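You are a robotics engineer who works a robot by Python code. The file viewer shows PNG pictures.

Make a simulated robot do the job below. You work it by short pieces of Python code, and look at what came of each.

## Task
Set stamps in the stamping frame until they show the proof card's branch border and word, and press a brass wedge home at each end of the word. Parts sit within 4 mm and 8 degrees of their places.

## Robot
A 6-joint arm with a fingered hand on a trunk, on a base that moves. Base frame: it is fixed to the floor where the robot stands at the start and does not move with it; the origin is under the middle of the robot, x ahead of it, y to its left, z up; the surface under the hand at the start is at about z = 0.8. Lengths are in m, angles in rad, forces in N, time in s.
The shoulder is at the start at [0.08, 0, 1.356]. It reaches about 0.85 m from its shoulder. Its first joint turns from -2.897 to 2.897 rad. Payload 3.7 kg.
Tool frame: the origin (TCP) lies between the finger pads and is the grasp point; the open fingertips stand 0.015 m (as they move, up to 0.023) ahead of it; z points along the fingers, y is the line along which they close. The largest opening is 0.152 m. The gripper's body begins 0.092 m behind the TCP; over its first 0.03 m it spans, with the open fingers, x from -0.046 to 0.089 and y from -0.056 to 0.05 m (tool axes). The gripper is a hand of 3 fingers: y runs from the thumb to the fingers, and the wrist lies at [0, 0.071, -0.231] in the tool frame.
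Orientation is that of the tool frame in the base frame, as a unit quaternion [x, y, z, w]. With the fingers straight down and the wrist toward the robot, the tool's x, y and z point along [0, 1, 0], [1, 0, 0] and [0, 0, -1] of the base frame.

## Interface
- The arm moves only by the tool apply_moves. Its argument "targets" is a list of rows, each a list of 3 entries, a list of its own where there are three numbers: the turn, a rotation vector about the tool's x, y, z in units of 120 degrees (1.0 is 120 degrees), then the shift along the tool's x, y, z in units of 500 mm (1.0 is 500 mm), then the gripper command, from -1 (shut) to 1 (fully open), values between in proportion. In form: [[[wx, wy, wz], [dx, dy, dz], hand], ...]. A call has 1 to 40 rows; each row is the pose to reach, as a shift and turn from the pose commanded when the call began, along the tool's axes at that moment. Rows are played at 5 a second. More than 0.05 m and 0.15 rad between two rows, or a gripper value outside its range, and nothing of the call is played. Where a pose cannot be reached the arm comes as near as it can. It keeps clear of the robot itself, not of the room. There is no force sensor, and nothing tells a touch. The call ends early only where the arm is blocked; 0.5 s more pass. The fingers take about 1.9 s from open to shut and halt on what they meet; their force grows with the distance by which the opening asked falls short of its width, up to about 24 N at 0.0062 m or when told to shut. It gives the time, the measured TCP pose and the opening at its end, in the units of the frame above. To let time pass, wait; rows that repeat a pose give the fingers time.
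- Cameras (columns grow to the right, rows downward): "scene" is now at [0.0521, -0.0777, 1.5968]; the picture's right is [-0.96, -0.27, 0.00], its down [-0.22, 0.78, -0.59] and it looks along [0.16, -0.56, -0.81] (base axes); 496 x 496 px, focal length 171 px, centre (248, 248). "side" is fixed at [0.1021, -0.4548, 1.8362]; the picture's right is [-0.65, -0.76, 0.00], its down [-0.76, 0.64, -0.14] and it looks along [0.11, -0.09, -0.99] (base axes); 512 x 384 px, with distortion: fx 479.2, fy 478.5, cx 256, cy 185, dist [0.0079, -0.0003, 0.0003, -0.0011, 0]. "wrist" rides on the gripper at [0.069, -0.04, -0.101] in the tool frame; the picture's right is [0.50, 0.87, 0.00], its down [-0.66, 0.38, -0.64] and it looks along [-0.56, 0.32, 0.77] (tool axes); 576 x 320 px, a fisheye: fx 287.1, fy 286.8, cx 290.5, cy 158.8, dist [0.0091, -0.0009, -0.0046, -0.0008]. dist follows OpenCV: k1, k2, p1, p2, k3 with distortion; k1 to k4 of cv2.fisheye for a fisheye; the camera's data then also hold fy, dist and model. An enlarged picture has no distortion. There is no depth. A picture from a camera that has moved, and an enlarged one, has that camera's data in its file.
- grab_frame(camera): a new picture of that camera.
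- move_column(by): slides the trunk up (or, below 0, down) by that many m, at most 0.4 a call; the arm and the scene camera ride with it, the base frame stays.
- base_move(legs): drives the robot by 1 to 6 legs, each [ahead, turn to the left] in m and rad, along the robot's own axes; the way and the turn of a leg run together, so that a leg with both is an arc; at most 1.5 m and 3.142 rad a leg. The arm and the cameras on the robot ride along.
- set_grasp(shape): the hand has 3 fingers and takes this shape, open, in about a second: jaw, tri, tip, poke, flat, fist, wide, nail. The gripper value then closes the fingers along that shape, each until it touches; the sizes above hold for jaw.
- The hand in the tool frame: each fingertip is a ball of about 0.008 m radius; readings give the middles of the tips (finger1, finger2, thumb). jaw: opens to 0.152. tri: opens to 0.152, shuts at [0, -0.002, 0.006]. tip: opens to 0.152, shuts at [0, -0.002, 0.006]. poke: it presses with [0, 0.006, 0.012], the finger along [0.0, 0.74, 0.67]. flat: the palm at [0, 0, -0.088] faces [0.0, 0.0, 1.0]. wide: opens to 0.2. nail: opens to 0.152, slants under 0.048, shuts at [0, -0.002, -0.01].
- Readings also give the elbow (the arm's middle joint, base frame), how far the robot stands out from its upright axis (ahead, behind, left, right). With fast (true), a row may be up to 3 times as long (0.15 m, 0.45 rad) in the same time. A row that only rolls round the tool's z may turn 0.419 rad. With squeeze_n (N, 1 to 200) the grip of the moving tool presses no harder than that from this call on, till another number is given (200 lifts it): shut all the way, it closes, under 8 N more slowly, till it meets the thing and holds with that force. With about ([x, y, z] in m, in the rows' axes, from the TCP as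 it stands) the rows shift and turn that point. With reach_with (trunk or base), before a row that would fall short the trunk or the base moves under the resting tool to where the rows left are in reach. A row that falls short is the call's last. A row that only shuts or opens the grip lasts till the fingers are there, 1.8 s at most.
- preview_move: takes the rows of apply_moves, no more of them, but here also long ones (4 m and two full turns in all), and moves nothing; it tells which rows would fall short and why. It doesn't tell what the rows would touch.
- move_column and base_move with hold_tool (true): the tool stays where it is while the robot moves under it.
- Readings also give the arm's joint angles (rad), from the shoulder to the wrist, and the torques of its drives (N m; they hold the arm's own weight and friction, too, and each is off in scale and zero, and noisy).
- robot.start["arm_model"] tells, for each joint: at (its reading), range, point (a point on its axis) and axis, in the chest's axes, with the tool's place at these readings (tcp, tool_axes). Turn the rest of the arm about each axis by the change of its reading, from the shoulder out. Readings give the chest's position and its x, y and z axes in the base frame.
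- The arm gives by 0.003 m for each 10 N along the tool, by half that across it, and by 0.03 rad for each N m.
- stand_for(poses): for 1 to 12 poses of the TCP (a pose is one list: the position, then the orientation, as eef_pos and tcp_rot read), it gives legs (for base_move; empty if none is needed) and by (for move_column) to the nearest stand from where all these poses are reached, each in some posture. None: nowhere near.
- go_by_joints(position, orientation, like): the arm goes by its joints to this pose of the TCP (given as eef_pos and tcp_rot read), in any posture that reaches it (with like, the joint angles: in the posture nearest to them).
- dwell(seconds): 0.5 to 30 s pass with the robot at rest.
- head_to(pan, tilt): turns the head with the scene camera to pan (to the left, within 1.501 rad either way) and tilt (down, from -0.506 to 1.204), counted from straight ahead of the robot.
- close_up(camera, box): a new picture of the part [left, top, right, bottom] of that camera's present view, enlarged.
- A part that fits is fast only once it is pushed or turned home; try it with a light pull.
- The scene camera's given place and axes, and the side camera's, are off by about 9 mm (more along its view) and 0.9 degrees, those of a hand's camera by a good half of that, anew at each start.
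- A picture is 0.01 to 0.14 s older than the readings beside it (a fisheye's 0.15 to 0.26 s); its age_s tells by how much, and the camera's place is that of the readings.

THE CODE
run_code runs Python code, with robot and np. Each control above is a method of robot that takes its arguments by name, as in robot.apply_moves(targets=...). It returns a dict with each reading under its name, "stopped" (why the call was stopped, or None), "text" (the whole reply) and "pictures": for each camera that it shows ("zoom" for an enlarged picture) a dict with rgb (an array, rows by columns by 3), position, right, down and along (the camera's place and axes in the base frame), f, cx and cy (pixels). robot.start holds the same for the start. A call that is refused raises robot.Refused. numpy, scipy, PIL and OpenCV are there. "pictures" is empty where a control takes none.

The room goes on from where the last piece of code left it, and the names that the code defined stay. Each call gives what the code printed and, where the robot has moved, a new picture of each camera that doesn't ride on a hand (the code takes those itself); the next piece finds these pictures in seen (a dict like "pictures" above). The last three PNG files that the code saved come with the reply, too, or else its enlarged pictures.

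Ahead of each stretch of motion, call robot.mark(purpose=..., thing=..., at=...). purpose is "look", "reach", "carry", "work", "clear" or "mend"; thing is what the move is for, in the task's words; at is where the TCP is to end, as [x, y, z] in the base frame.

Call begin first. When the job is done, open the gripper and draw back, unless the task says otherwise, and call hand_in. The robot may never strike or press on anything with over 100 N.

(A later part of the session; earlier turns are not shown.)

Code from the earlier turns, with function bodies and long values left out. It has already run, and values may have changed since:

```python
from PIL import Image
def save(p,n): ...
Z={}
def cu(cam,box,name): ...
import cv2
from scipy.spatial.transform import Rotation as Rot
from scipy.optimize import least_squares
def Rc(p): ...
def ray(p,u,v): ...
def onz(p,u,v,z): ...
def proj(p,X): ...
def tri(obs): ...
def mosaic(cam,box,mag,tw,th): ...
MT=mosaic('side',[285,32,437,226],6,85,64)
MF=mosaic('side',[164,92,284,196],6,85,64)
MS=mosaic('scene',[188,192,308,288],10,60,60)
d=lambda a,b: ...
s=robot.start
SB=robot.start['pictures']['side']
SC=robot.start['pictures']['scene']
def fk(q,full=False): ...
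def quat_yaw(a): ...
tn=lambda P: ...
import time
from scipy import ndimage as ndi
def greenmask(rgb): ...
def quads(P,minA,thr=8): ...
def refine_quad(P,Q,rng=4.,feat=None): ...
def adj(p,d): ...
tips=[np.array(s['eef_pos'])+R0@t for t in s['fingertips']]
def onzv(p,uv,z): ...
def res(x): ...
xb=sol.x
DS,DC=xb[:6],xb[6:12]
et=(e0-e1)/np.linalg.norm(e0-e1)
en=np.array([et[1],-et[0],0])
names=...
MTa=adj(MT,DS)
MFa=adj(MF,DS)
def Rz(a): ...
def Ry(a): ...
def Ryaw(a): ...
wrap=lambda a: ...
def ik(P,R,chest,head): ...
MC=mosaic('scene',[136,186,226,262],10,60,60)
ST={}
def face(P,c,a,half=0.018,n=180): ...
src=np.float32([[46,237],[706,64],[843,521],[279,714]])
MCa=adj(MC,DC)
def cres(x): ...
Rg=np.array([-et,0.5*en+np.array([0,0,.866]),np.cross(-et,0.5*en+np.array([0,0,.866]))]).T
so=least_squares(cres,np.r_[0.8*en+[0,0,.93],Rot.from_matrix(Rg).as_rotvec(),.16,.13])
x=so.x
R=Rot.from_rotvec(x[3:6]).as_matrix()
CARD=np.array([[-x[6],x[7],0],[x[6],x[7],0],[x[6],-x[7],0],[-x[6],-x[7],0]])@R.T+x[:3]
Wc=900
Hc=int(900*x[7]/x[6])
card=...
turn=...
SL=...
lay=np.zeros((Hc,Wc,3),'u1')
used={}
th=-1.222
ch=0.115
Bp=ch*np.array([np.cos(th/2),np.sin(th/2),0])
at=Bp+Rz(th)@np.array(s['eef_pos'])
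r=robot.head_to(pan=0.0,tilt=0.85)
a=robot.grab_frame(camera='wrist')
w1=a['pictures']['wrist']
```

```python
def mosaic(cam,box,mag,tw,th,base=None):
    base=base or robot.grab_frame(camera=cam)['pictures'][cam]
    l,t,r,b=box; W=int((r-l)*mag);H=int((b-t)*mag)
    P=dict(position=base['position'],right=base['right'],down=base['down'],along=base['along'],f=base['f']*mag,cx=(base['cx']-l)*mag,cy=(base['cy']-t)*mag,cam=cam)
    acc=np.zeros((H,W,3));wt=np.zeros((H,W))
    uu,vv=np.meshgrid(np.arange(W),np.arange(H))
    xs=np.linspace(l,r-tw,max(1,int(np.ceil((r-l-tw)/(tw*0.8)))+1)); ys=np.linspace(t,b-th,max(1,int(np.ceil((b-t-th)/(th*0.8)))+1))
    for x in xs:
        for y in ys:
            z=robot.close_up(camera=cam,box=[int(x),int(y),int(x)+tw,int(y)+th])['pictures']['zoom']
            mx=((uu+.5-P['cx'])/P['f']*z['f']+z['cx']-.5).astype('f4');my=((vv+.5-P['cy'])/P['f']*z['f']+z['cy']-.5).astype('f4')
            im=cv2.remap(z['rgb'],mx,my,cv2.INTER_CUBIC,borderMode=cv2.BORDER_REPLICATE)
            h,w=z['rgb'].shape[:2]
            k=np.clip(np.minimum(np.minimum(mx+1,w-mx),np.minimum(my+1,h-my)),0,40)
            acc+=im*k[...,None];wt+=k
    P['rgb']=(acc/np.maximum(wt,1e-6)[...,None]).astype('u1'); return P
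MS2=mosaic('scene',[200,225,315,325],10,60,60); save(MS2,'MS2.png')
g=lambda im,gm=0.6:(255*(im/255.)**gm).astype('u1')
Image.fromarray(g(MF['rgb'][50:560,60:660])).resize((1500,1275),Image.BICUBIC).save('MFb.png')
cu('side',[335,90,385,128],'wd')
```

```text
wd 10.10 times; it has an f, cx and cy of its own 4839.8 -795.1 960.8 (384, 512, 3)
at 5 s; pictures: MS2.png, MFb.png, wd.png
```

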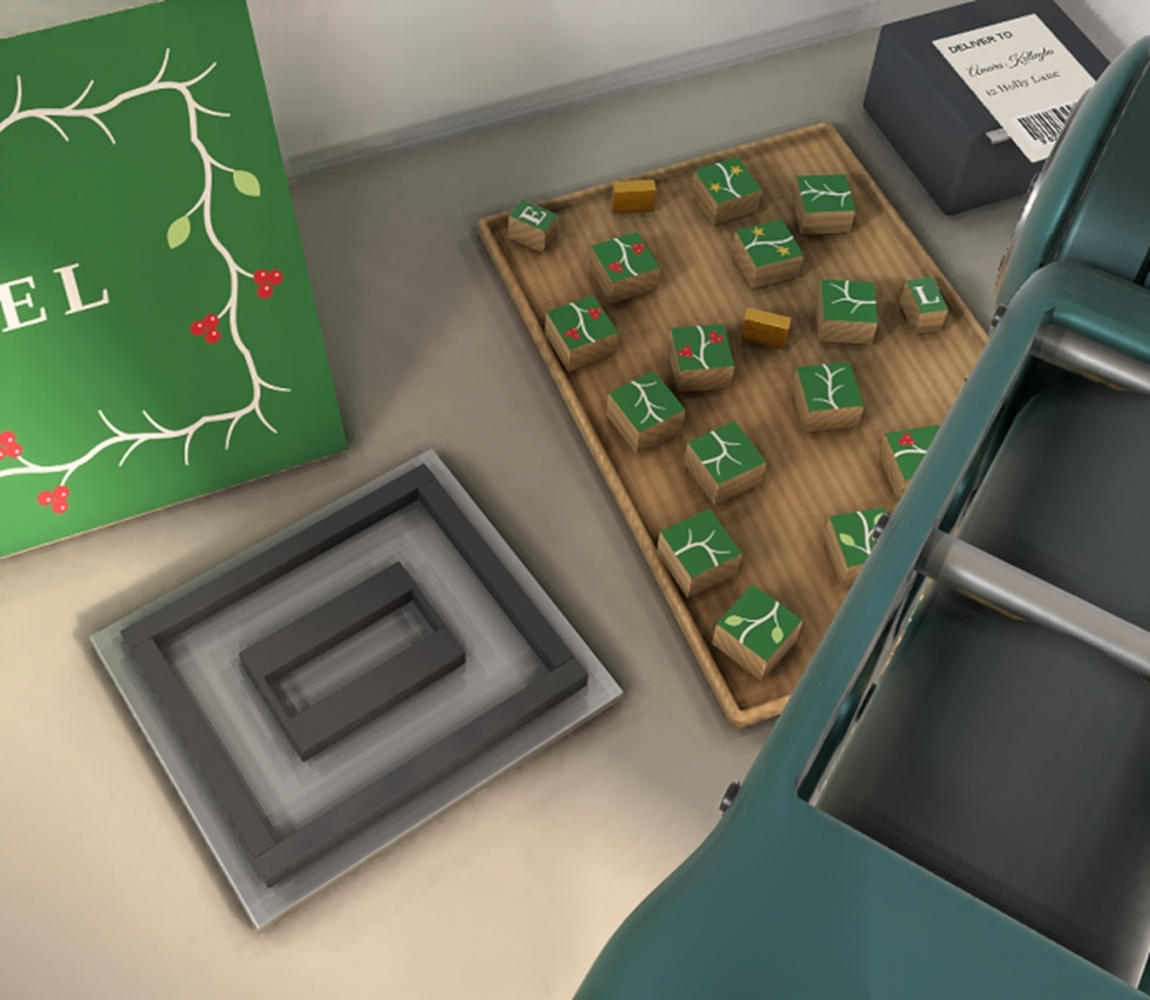

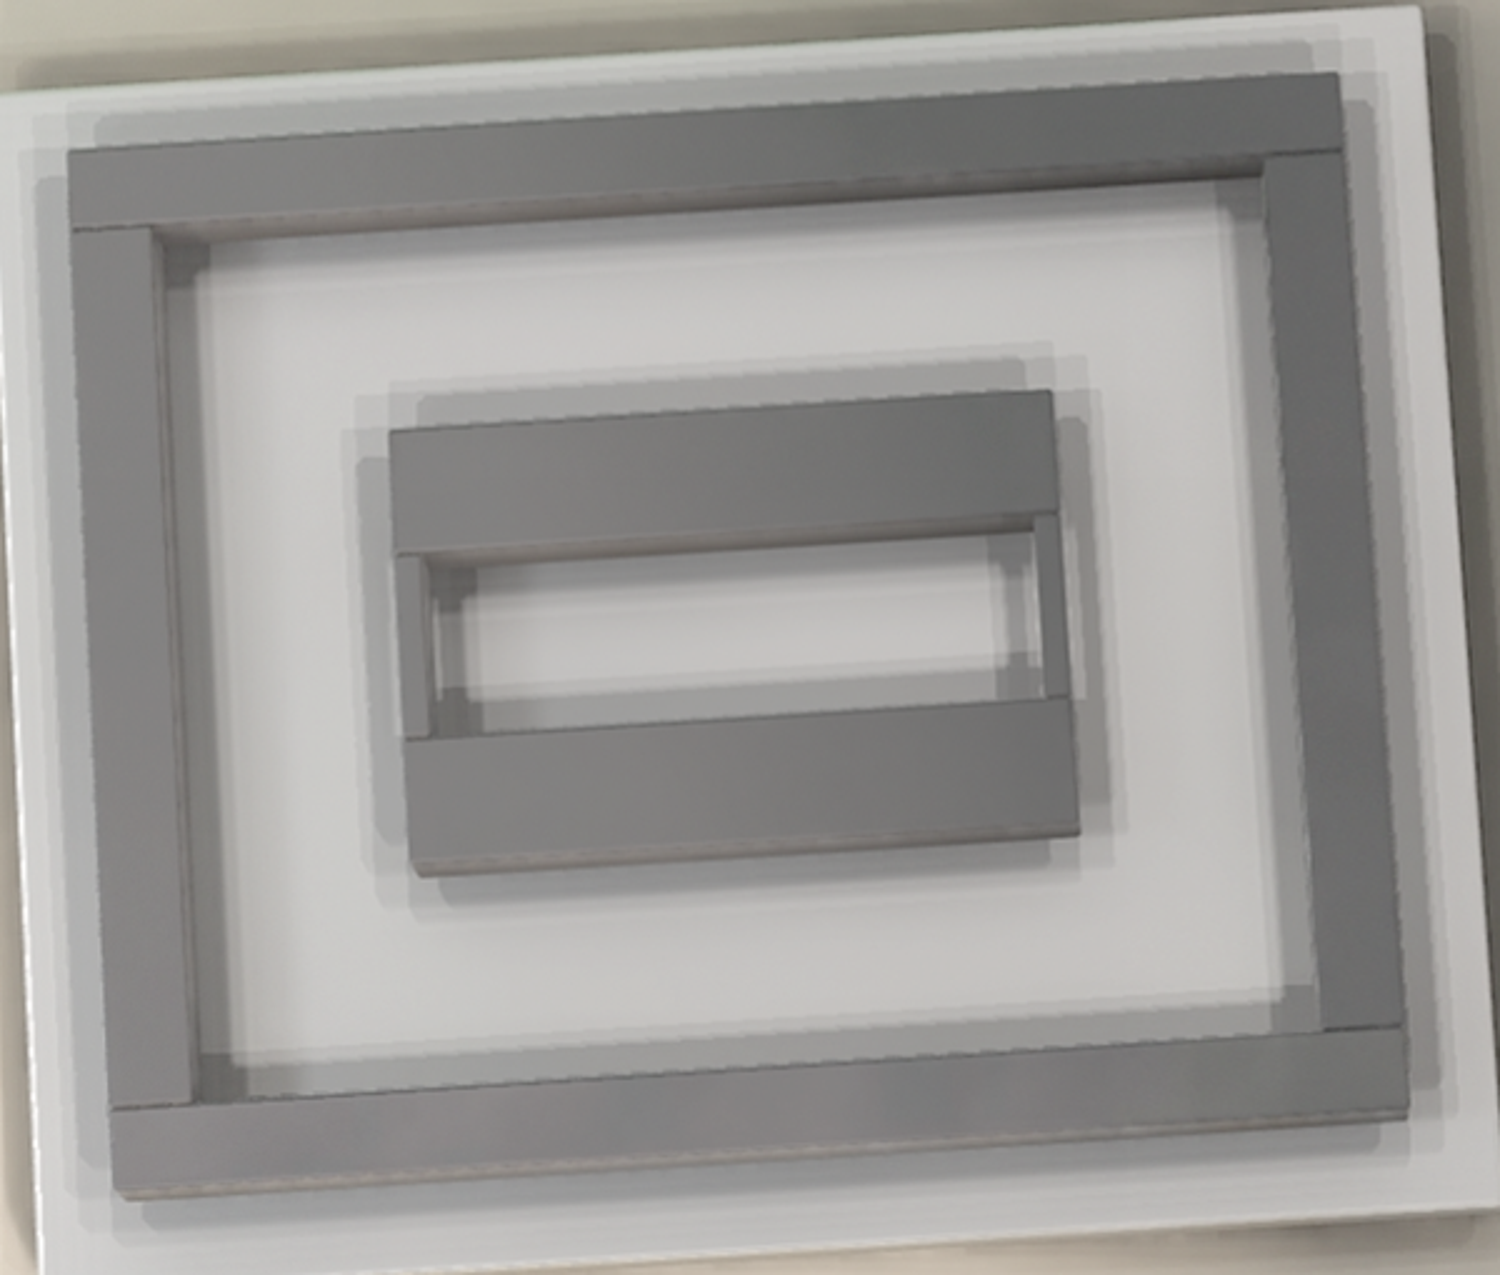

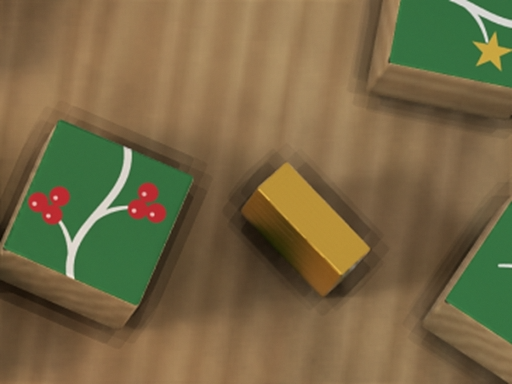

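```python
fc=dict(inner=[(150,227),(1263,155),(1323,1029),(191,1102)],isl=[(389,431),(1051,390),(1079,822),(413,863)],slot=[(419,553),(1033,515),(1046,697),(429,736)],outer=[(68,151),(1337,72),(1408,1107),(114,1186)])
for k,v in fc.items():
    uv=(np.array(v)+.5)/2.5+[60,50]; W=onzv(MFa,uv,.824); e=W[1]-W[0]+W[2]-W[3]; print(k,W.mean(0),np.linalg.norm(W-np.roll(W,1,0),axis=1)*1000,np.degrees(np.arctan2(e[1],e[0])))
W=onzv(adj(Z['wd'],DS),np.array([(258,188),(288,162),(370,250),(339,277)])+.5,.832); print(np.linalg.norm(W-np.roll(W,1,0),axis=1)*1000)
def fish(p,Xw):
    q=(np.asarray(Xw)-np.array(p['position']))@Rc(p); r=np.hypot(q[...,0],q[...,1]); th=np.arctan2(r,q[...,2]); k=p['dist']
    td=th*(1+k[0]*th**2+k[1]*th**4+k[2]*th**6+k[3]*th**8)
    return np.stack([p['cx']+p['f']*td*q[...,0]/r,p['cy']+p['fy']*td*q[...,1]/r],-1)
p1=cu('wrist',[345,25,455,135],'x1'); p2=cu('wrist',[490,20,576,120],'x2'); p3=cu('wrist',[380,0,460,50],'x3')
```

```text
inner [ 0.3209 -0.5543  0.824 ] [127.4666 160.237  127.8849 160.2789] -126.41144629503407
isl [ 0.3207 -0.5543  0.824 ] [63.0091 94.8917 63.1548 94.6816] -126.5774441079606
slot [ 0.3209 -0.5543  0.824 ] [26.6921 87.8034 26.618  87.9335] -126.53069011828997
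outer [ 0.321  -0.5544  0.824 ] [150.7303 182.9491 151.4643 182.9004] -126.58245828357848
[25.6066  8.7218 25.6059  9.011 ]
x1 3.93 times; it has an f, cx and cy of its own 1129.4 -217.5 658.5 (576, 576, 3)
x2 2.09 times; it has an f, cx and cy of its own 600.3 -501.8 598.8 (576, 576, 3)
x3 4.76 times; it has an f, cx and cy of its own 1365.9 -463.0 1056.4 (576, 576, 3)
at 5 s; pictures: x1.png, x2.png, x3.png
```

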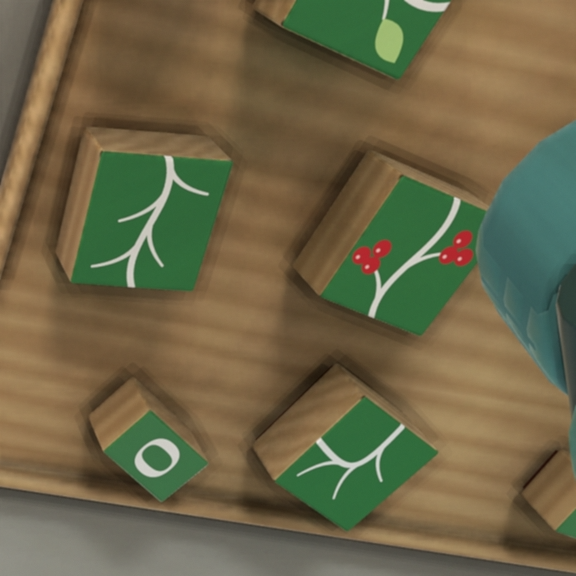

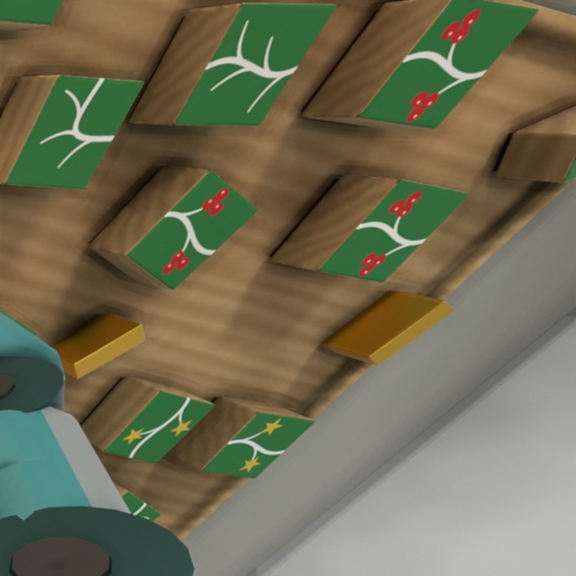

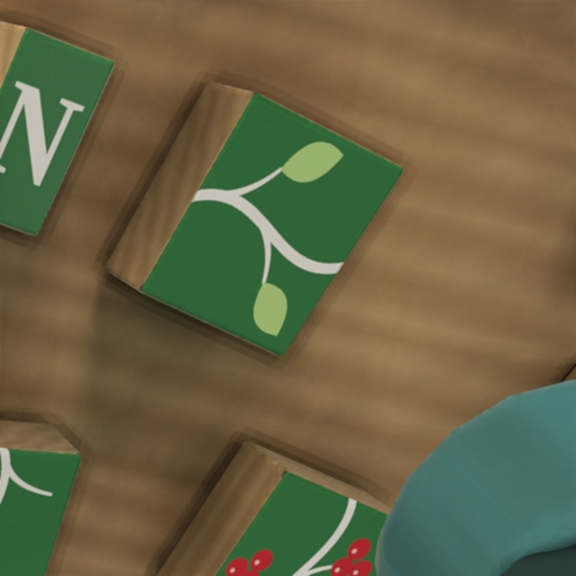

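```python
lib=r'''
def cadj(p,d):   # correction in the camera's own axes
    R=Rc(p); q=dict(p); q['position']=np.array(p['position'])+R@d[:3]; q['right'],q['down'],q['along']=(R@Rot.from_rotvec(d[3:6]).as_matrix()).T; return q
def cal(p): return cadj(p,CAL[p['cam']])
def gfeat(p):
    if 'gf' not in p:
        a=p['rgb'].astype('f4'); p['gf']=cv2.GaussianBlur(a[...,1]-np.maximum(a[...,0],a[...,2]),(0,0),.7)
        p['teal']=cv2.dilate(((cv2.GaussianBlur(a[...,2]-a[...,0],(0,0),1)>18)&(np.abs(p['gf'])<0.14*a[...,1])).astype('u1'),np.ones((5,5),'u1'))
    return p['gf']
def size_of(k): return (DIM['lw'],DIM['lh']) if k in 'NOEL' else ((DIM['ww'],DIM['wh']) if k.startswith('wedge') else (DIM['sq'],DIM['sq']))
def rect(c,yaw,w,h):
    return np.asarray(c)+np.array([[-w,h,0],[w,h,0],[w,-h,0],[-w,-h,0]])/2@Rz(yaw).T
def fitline(pts,tol):
    pts=np.array(pts); best=None; rs=np.random.RandomState(0)
    for _ in range(60):
        i,j=rs.choice(len(pts),2,replace=False); t=pts[j]-pts[i]
        if np.linalg.norm(t)<3: continue
        n=np.array([t[1],-t[0]])/np.linalg.norm(t); inl=np.abs((pts-pts[i])@n)<tol
        if best is None or inl.sum()>best.sum(): best=inl
    if best is None: return None
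    q=pts[best]; m=q.mean(0); t=np.linalg.svd(q-m)[2][0]; s_=(q-m)@t
    return np.array([m-t*s_.std()*1.2,m+t*s_.std()*1.2]),best.sum()
def green_edges(p,Q,rng):
    g=gfeat(p); H,W=g.shape; c=Q.mean(0); out={}
    for i in range(4):
        a,b=Q[i]-.5,Q[(i+1)%4]-.5; L=np.linalg.norm(b-a); t=(b-a)/L; n=np.array([t[1],-t[0]])
        if n@(a-c)<0: n=-n
        ss=np.arange(-rng-3,rng+3.01,.25); pts=[]
        for f in np.linspace(.06,.94,45):
            o=a+f*(b-a); xy=o+ss[:,None]*n
            if xy.min()<1 or xy[:,0].max()>W-2 or xy[:,1].max()>H-2: continue
            v=ndi.map_coordinates(g,[xy[:,1],xy[:,0]],order=1)
            dv=v[:-16]-v[16:]; j=np.argmax(dv[4:-4])+4+8
            hi,lo=v[j-12:j-8].mean(),v[j+9:j+13].mean()
            if hi<20 or hi-lo<22 or lo>12: continue
            q=o+n*(ss[j-12]+np.clip((v[j-12:j+13]-lo)/(hi-lo),0,1).sum()*.25-.125)
            if p['teal'][int(round(q[1]+2*n[1])),int(round(q[0]+2*n[0]))]: continue
            pts.append(q+.5)
        if len(pts)>=10:
            r_=fitline(pts,max(.5,L/300))
            if r_ and r_[1]>=10 and abs(((r_[0][1]-r_[0][0])@n))<.12*np.linalg.norm(r_[0][1]-r_[0][0]): out[i]=r_
    return out
def linedist(p,A,B,uv):
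    o=np.array(p['position']); nn=np.cross(A-o,B-o)@Rc(p); 
    return (np.c_[(uv[:,0]-p['cx'])/p['f'],(uv[:,1]-p['cy'])/p['f'],np.ones(len(uv))]@nn)/np.hypot(nn[0],nn[1])*p['f']
def draw(p,polys,name,sc=1,col=(255,0,255),pts=(),gm=.7,crop=None):
    im=cv2.resize((255*(p['rgb']/255.)**gm).astype('u1'),None,fx=sc,fy=sc,interpolation=cv2.INTER_CUBIC); pc=cal(p)
    for P_ in polys: cv2.polylines(im,[np.clip((proj(pc,P_)*sc-.5)*16,-1e6,1e6).astype('i4')],True,col,1,cv2.LINE_AA,4)
    for u in pts: cv2.circle(im,tuple(((np.array(u)*sc-.5)*16).astype(int).tolist()),32,(255,255,0),-1,cv2.LINE_AA,4)
    if crop is not None: im=im[int(crop[1]*sc):int(crop[3]*sc),int(crop[0]*sc):int(crop[2]*sc)]
    if name: Image.fromarray(im).save(name+'.png')
    return im
'''
exec(lib)
def w2c(p,d):
    R=Rc(p); return np.r_[R.T@d[:3],R.T@d[3:]]
CAL=dict(side=w2c(SB,DS),scene=w2c(SC,DC),wrist=np.zeros(6))
DIM=dict(sq=.03105,lw=.01635,lh=.0257,ww=.009,wh=.0256)
for p in (MT,MF): p['cam']='side'
for p in (MS,MC,MS2): p['cam']='scene'
for p in (p1,p2,p3): p['cam']='wrist'
def stamp_rect(k): return rect(ST[k]['c'],ST[k]['yaw'],*size_of(k))
ims=[draw(p,[stamp_rect(k) for k in names],None) for p in (p1,p2,p3)]
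Image.fromarray(np.hstack(ims)).save('o.png'); draw(MS2,[stamp_rect(k) for k in names],'o2',1.5,crop=(450,100,1000,750));
```

```text
at 5 s; pictures: o.png, o2.png
```

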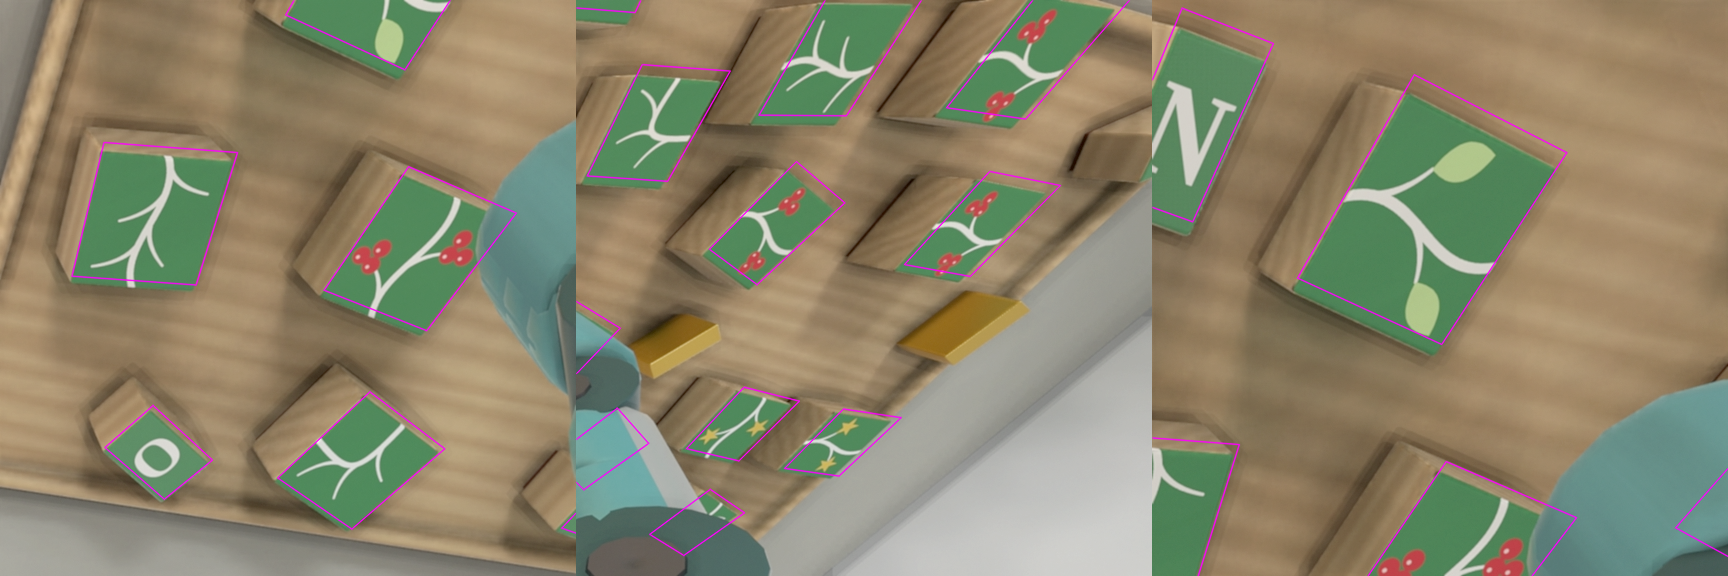

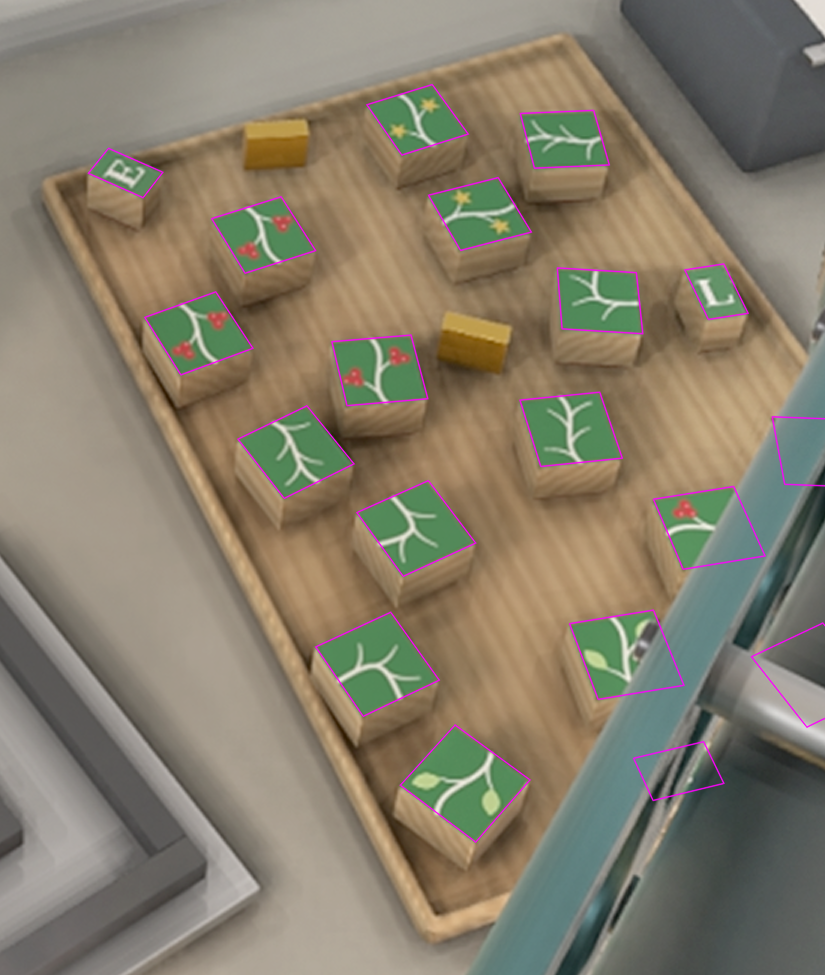

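```python
lib2=r'''
def est_shift(p,k,rng):
    Q=proj(cal(p),stamp_rect(k)); e=green_edges(p,Q,rng); return e
def add_obs(p,gid,keys,rng,sig):
    n=0
    for k in keys:
        Wd=stamp_rect(k); pc=cal(p)
        if ((Wd-pc['position'])@pc['along']).min()<.03: continue
        Q=proj(pc,Wd); H,W=p['rgb'].shape[:2]; c=Q.mean(0)
        if c[0]<0 or c[1]<0 or c[0]>W or c[1]>H: continue
        e=green_edges(p,Q,rng)
        if len(e)<2: continue
        meta={a:p[a] for a in ('position','right','down','along','f','cx','cy','cam')}
        for i,(uv,m) in e.items(): OBS.append((meta,gid,k,i,uv,sig)); n+=1
    return n
def run_ba(verbose=True):
    keys=sorted({o[2] for o in OBS}); gids=sorted({o[1] for o in OBS}|{o[1] for o in FOBS}); ki={k:i for i,k in enumerate(keys)}; gi={g_:i for i,g_ in enumerate(gids)}
    cams=['side','scene','wrist']; nk=len(keys); fk_=list(FR)
    x0=np.r_[np.concatenate([CAL[c] for c in cams]),ZT[0],DIM['sq'],DIM['lw'],DIM['lh'],np.concatenate([[*ST0[k]['c'][:2],ST0[k]['yaw']] for k in keys]),np.zeros(6*len(gids)),[FR[k] for k in fk_]]
    o_g=22+3*nk; o_f=o_g+6*len(gids)
    def f(x):
        C={c:x[6*i:6*i+6] for i,c in enumerate(cams)}; r=[]; cache={}; F=dict(zip(fk_,x[o_f:]))
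        def cam(meta,g_):
            if id(meta) not in cache: cache[id(meta)]=cadj(meta,C[meta['cam']]+x[o_g+6*gi[g_]:o_g+6*gi[g_]+6])
            return cache[id(meta)]
        R_={k:rect([*x[22+3*i:24+3*i],x[18]],x[24+3*i],*((x[20],x[21]) if k in 'NOEL' else (x[19],x[19]))) for k,i in ki.items()}
        for meta,g_,k,i,uv,sig in OBS: r+=list(linedist(cam(meta,g_),R_[k][i],R_[k][(i+1)%4],uv)/sig)
        if FOBS:
            E_=frame_edges(F)
            for meta,g_,k,uv,sig in FOBS: r+=list(linedist(cam(meta,g_),*E_[k],uv)/sig)
        for p,P_,uv,sig in POBS: r+=list((proj(cadj(p,C[p['cam']]),P_)-uv)/sig)
        for c,(a,b) in zip(cams,((.006,.01),(.006,.01),(.003,.006))): r+=list(C[c][:3]/a)+list(C[c][3:]/b)
        for g_,i in gi.items():
            a,b={'side':(1e-5,1e-5),'scene':(.0003,.0006),'wrist':(.0002,.0008)}[g_.split('_')[0]]; d=x[o_g+6*i:o_g+6*i+6]; r+=list(d[:3]/a)+list(d[3:]/b)
        r+=[(F[k]-FR0[k])/.01 for k in fk_]
        return np.array(r)
    so=least_squares(f,x0,x_scale=.001,loss='soft_l1',f_scale=2.,max_nfev=25); x=so.x
    for i,c in enumerate(cams): CAL[c]=x[6*i:6*i+6]
    ZT[0]=x[18]; DIM.update(sq=x[19],lw=x[20],lh=x[21]); FR.update(zip(fk_,x[o_f:]))
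    for k,i in ki.items():
        ST0[k]['c']=np.r_[x[22+3*i:24+3*i],x[18]]; ST0[k]['yaw']=x[24+3*i]
        if not ST[k].get('moved'): ST[k]['c']=ST0[k]['c'].copy(); ST[k]['yaw']=ST0[k]['yaw']
    sd=np.sqrt(np.diag(np.linalg.inv(so.jac.T@so.jac)))
    if verbose:
        for i,c in enumerate(cams): print(c,CAL[c]*1000,'sd',sd[6*i:6*i+6]*1000)
        print('zt',ZT,sd[18],{k:round(v*1000,2) for k,v in DIM.items()}); print({k:round(float(v),5) for k,v in FR.items()})
        rr=so.fun[:2*len(OBS)].reshape(-1,2)
        for g_ in gids:
            m=np.array([o[1]==g_ for o in OBS]); print(g_,m.sum(),'rms',np.sqrt(np.mean(rr[m]**2)).round(2) if m.any() else None,'dpose',x[o_g+6*gi[g_]:o_g+6*gi[g_]+6]*1000)
        if FOBS: print('frame rms',np.sqrt(np.mean(so.fun[2*len(OBS):2*len(OBS)+2*len(FOBS)]**2)))
        n0=2*len(OBS)+2*len(FOBS); print('pts',so.fun[n0:n0+2*len(POBS)].round(1))
    return so
def frame_edges(F=None):
    F=F or FR; E_={}
    for nme in ('inner','isl','slot','outer'):
        for lev,z in (('t',F['zw']),('b',F['zf'])):
            Q=rect([F['x'],F['y'],z],F['yaw'],F[nme+'_w'],F[nme+'_h'])
            for i in range(4): E_[(nme,lev,i)]=(Q[i],Q[(i+1)%4])
    return E_
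def frame_polys(levs=('zw',)):
    return [rect([FR['x'],FR['y'],FR[z]],FR['yaw'],FR[n+'_w'],FR[n+'_h']) for n in ('inner','isl','slot','outer') for z in levs]
'''
exec(lib2)
import copy
ST0=copy.deepcopy(ST); ZT=[xb[12]]; OBS=[];FOBS=[];POBS=[]
FR=dict(x=.3209,y=-.5543,yaw=np.radians(-126.5),zw=.824,zf=.812,inner_w=.1603,inner_h=.1277,isl_w=.0948,isl_h=.0631,slot_w=.0879,slot_h=.02665,outer_w=.1829,outer_h=.1511); FR0=dict(FR)
for k,c in (('k1','side'),('k2','side'),('k3','scene')): Z[k]['cam']=c
POBS+=[(Z['k1'],tips[1],np.array([268,152]),5),(Z['k2'],tips[2],np.array([305,250]),5),(Z['k3'],tips[2],np.array([333,364]),4),(Z['k3'],tips[1],np.array([188,182]),4)]
print(add_obs(MT,'side_0',names,4,.4),add_obs(MS,'scene_0',names,4,.5),add_obs(MS2,'scene_1',[k for k in names if k not in('N','O','twigD','cornD','berryD','leafA')],4,.5))
print(add_obs(p1,'wrist_1',['twigD','berryD','O','cornD'],14,.6),add_obs(p2,'wrist_1',['cornB','twigB','berryB','berryC','berryA','star1','star2'],14,.7),add_obs(p3,'wrist_1',['leafA','N'],22,.7))
t_=time.time(); so=run_ba(); print(time.time()-t_)
ims=[draw(p,[stamp_rect(k) for k in names],None) for p in (p1,p2,p3)]
Image.fromarray(np.hstack(ims)).save('o.png')
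```

```text
80 80 56
16 26 7
side [  1.8023  -4.6053   7.5037 -11.1526   3.3847   1.4429] sd [2.7962 2.3202 2.5787 2.1772 2.715  2.6957]
scene [ 8.9689 -6.0091  2.6444  9.4099  9.427   3.3424] sd [1.8906 1.627  2.1927 1.2364 1.9191 2.2416]
wrist [-0.9249 -1.1082 -1.5601  1.6958  0.2891 -1.9005] sd [1.7506 1.915  2.0543 1.5054 1.9854 2.282 ]
zt [np.float64(0.8313247310524416)] 0.002816688358465755 {'sq': np.float64(31.17), 'lw': np.float64(16.48), 'lh': np.float64(25.73), 'ww': 9.0, 'wh': 25.6}
{'x': 0.3209, 'y': -0.5543, 'yaw': -2.20784, 'zw': 0.824, 'zf': 0.812, 'inner_w': 0.1603, 'inner_h': 0.1277, 'isl_w': 0.0948, 'isl_h': 0.0631, 'slot_w': 0.0879, 'slot_h': 0.02665, 'outer_w': 0.1829, 'outer_h': 0.1511}
scene_0 80 rms 0.18 dpose [-0.0009  0.0299 -0.0102 -0.0817 -0.033   0.0128]
scene_1 56 rms 0.19 dpose [ 0.0232 -0.0138  0.0109  0.0382  0.0613 -0.0359]
side_0 80 rms 0.21 dpose [ 0. -0.  0.  0. -0.  0.]
wrist_1 49 rms 0.23 dpose [-0.0041 -0.0048 -0.0067  0.0299  0.0051 -0.0334]
pts [ 0.4  2.4 -0.4 -1.5 -0.4 -1.2  0.4  0.5]
70.46597695350647
at 5 s; pictures: o.png
```

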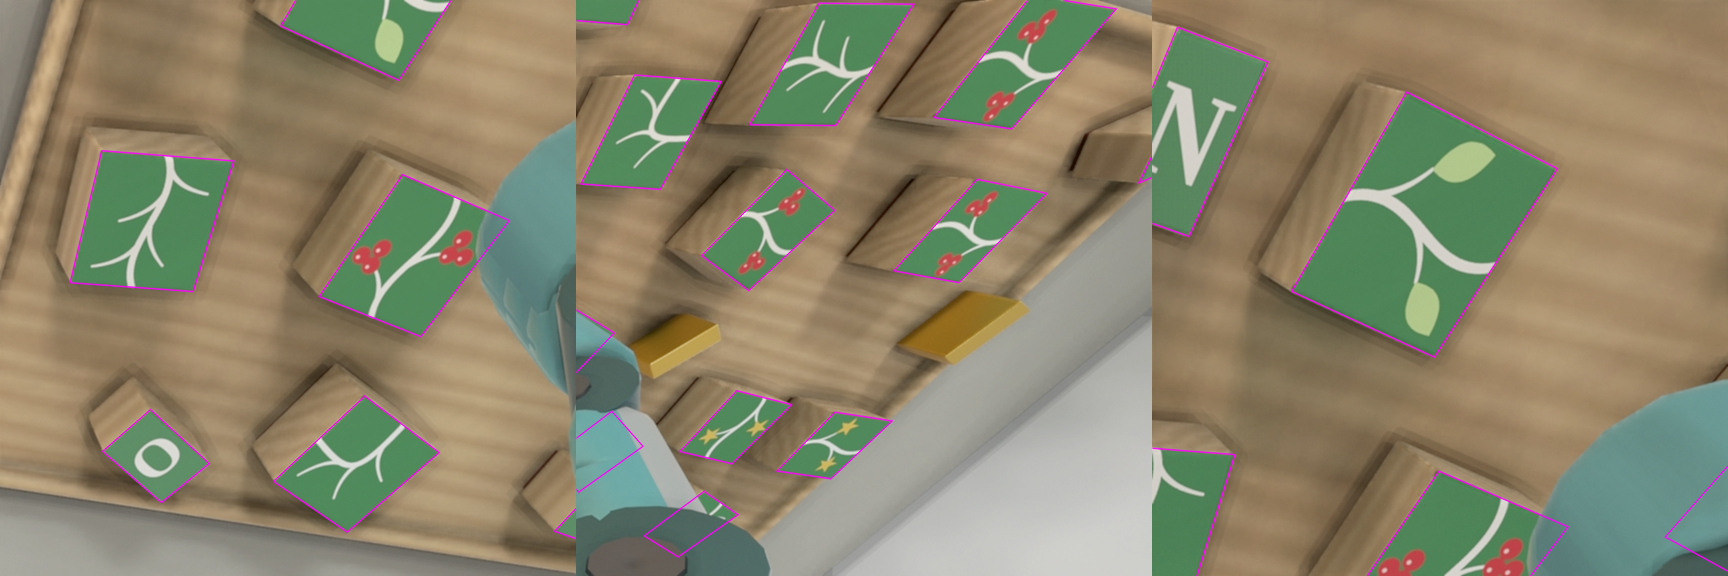

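```python
def vert_z(p,P_,u,v):
    pc=cal(p); d=ray(pc,u+.5,v+.5); o=np.array(pc['position']); t=((P_[:2]-o[:2])@d[:2])/(d[:2]@d[:2]); Q=o+t*d; return Q[2],np.linalg.norm(Q[:2]-P_[:2])*1000
def near_corner(p,k,u,v):
    Wd=stamp_rect(k); return Wd[np.argmin(np.linalg.norm(proj(cal(p),Wd)-[u,v],axis=1))]
print(ZT)
for p,k,a,b in ((p3,'leafA',(255,95),(210,82)),(p3,'leafA',(141,290),(107,269)),(p1,'cornD',(274,481),(254,443)),(p1,'berryD',(321,296),(296,264)),(p2,'berryB',(360,118),(305,117)),(p2,'berryA',(319,271),(271,259))):
    print(k,vert_z(p,near_corner(p,k,*a),*b))
pw=cu('wrist',[498,52,528,82],'x4'); pw['cam']='wrist'; pw2=cu('wrist',[550,58,576,92],'x5'); pw2['cam']='wrist'
pt=cu('wrist',[315,70,385,130],'x6'); pt['cam']='wrist'
```

```text
[np.float64(0.8313247310524416)]
leafA (np.float64(0.8122030985729938), np.float64(0.19548088558431292))
leafA (np.float64(0.8127609292177366), np.float64(0.23568164852251197))
cornD (np.float64(0.811168717976569), np.float64(1.1518547651371749))
berryD (np.float64(0.8121437671375463), np.float64(1.144201921957786))
berryB (np.float64(0.8134085097717794), np.float64(0.3455279426660298))
berryA (np.float64(0.8115775374749474), np.float64(0.5029731649913783))
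x4 7.48 times; it has an f, cx and cy of its own 2148.7 -1928.6 1208.0 (576, 576, 3)
x5 5.61 times; it has an f, cx and cy of its own 1610.2 -2090.9 1028.5 (576, 576, 3)
x6 7.48 times; it has an f, cx and cy of its own 2148.7 -183.6 753.0 (576, 576, 3)
at 5 s; pictures: x4.png, x5.png, x6.png
```

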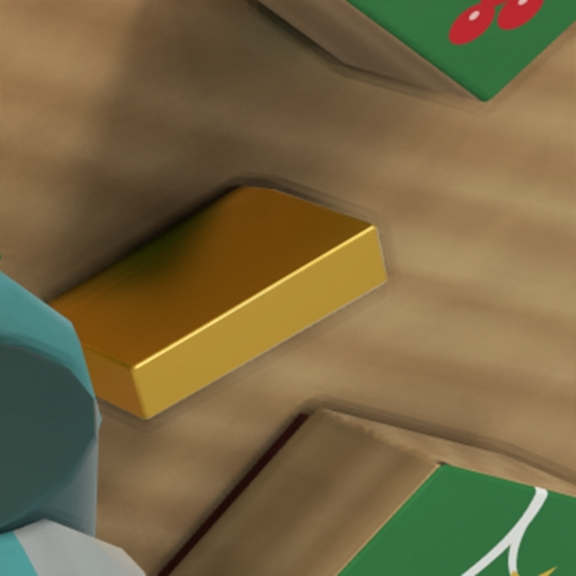

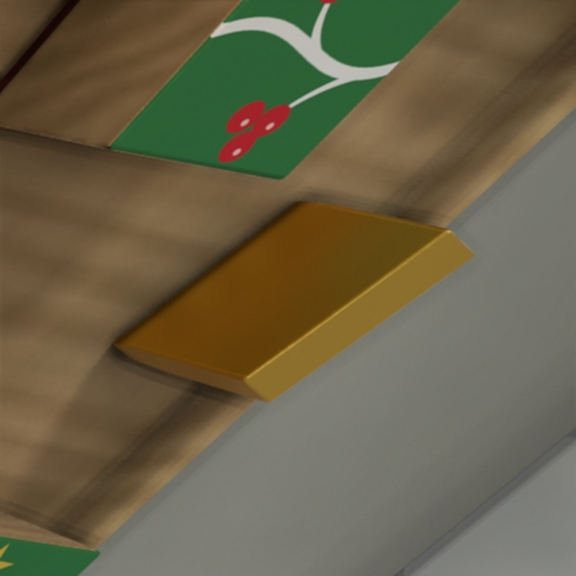

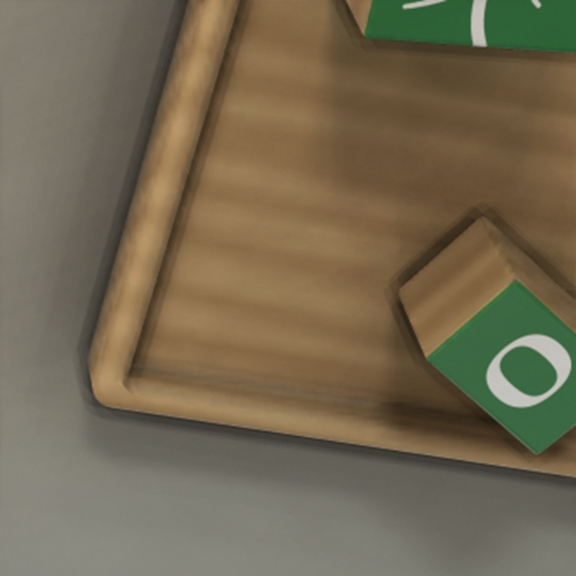

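```python
Z['wd']['cam']='side'; Z['t1']['cam']='side'
def tri2(*obs): return tri([(cal(p),u+.5,v+.5) for p,u,v in obs])
def best_tri(pa,A,pb,B):
    res_=[]
    for sh in range(4):
        for sg in (1,-1):
            Bq=[B[(sh+sg*i)%4] for i in range(4)]; T=[tri2((pa,*a),(pb,*b)) for a,b in zip(A,Bq)]
            res_.append((sum(np.abs(np.array(t[1])).sum() for t in T)+1e4*np.std([t[0][2] for t in T]),T))
    return min(res_,key=lambda x:x[0])[1]
for nme,T in (('wedge2',best_tri(Z['wd'],[(258,188),(288,162),(370,250),(339,277)],pw,[(133,368),(376,226),(388,281),(147,419)])),('wedge1',best_tri(Z['t1'],[(326,117),(336,96),(398,126),(388,148)],pw2,[(246,379),(448,229),(475,254),(268,402)]))):
    W=np.array([t[0] for t in T]); print(nme,W,[t[1] for t in T],np.linalg.norm(W-np.roll(W,1,0),axis=1)*1000)
    e=W[2]-W[1]+W[3]-W[0]; ST[nme]=dict(c=W.mean(0),yaw=np.arctan2(e[1],e[0])-np.pi/2); ST0[nme]=copy.deepcopy(ST[nme])
print(tri2((Z['wd'],244,213),(pw,243,186)),tri2((Z['t1'],318,132),(pw2,301,202)),tri2((Z['t1'],380,163),(pw2,116,346)))
print('rim top corner',tri2((MT,738,1113),(pt,108,388)),tri2((MT,738,1113),(MS,1058,518)),tri2((MT,53,1002),(MS,688,665),(MS2,738,716)))
print('rim bottom',tri2((MS,690,677),(MS2,739,728)))
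print('plate',tri2((MF,77,568),(MS2,259,927)),tri2((MF,661,531),(MS2,622,691)),tri2((MF,56,89),(MS2,90,639)),tri2((MF,628,53),(MS2,432,450)))
print('walls',tri2((MF,105.6,524.4),(MS2,262,873)),tri2((MF,623,492.8),(MS2,587,672)),tri2((MF,225.2,395.2),(MS2,302,748)),tri2((MF,480.4,206),(MS2,400,562)),tri2((MF,215.6,222.4),(MS2,240,654)))
FR.update(zw=.8215,zf=.8095)
W=onzv(cal(MF),(np.array(fc['inner'])+.5)/2.5+[60,50],FR['zw']); e=W[1]-W[0]+W[2]-W[3]; FR.update(x=W.mean(0)[0],y=W.mean(0)[1],yaw=np.arctan2(e[1],e[0]))
draw(MS2,frame_polys(('zw',)),'o',2.5,crop=(80,440,630,940));
```

```text
wedge2 [[ 0.1848 -0.8257  0.8299]
 [ 0.185  -0.8342  0.8302]
 [ 0.1593 -0.8346  0.8305]
 [ 0.159  -0.8256  0.8307]] [[array([ 0.1, -0. ]), array([ 0.1, -0.2])], [array([-0.4, -0. ]), array([-0.4,  0.7])], [array([0., 0.]), array([ 0., -0.])], [array([0.9, 0.1]), array([ 0.8, -1.5])]] [25.7848  8.5156 25.6803  8.924 ]
wedge1 [[ 0.284  -0.8967  0.83  ]
 [ 0.2876 -0.9047  0.8301]
 [ 0.2642 -0.9147  0.8303]
 [ 0.2601 -0.9058  0.8314]] [[array([-0.7,  0. ]), array([-1.2,  1.8])], [array([-1. ,  0.1]), array([-1.8,  2.5])], [array([ 0.3, -0. ]), array([ 0.6, -0.8])], [array([ 0.4, -0. ]), array([ 0.7, -1. ])]] [25.5252  8.8102 25.4447  9.7969]
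(array([ 0.1845, -0.827 ,  0.8091]), [array([-1.5,  0. ]), array([-1.3,  2.7])]) (array([ 0.2857, -0.9001,  0.8076]), [array([-1.5,  0.1]), array([-2.3,  3.6])]) (array([ 0.2614, -0.9094,  0.809 ]), [array([-0.5,  0. ]), array([-0.8,  1.2])])
rim top corner (array([-0.0577, -0.7515,  0.8071]), [array([-0.1, -0.3]), array([-0.7,  0.2])]) (array([-0.0562, -0.7506,  0.8099]), [array([-2.4, -2.2]), array([2. , 0.1])]) (array([ 0.1295, -0.5909,  0.8125]), [array([0.5, 0.4]), array([-0.6, -0. ]), array([0.2, 0. ])])
rim bottom (array([ 0.1275, -0.5904,  0.8018]), [array([-0.2,  0.1]), array([ 0.3, -0.1])])
plate (array([ 0.3116, -0.4173,  0.8121]), [array([0.1, 0.1]), array([-0.1, -0. ])]) (array([ 0.1875, -0.5849,  0.8117]), [array([-0.6, -0.7]), array([0.6, 0.2])]) (array([ 0.4545, -0.5227,  0.8086]), [array([-0.1, -0.1]), array([0.1, 0. ])]) (array([ 0.3294, -0.6911,  0.8091]), [array([0.1, 0.1]), array([-0.1, -0. ])])
walls (array([ 0.3152, -0.4353,  0.8282]), [array([-2.6, -2.5]), array([2.7, 0.9])]) (array([ 0.2055, -0.5818,  0.8258]), [array([-0.9, -1. ]), array([0.9, 0.3])]) (array([ 0.3228, -0.4968,  0.8281]), [array([-0.8, -0.8]), array([0.8, 0.3])]) (array([ 0.3174, -0.6108,  0.8226]), [array([0.6, 0.6]), array([-0.5, -0.2])]) (array([ 0.3741, -0.5344,  0.8227]), [array([0.6, 0.5]), array([-0.5, -0.2])])
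at 5 s; pictures: o.png
```

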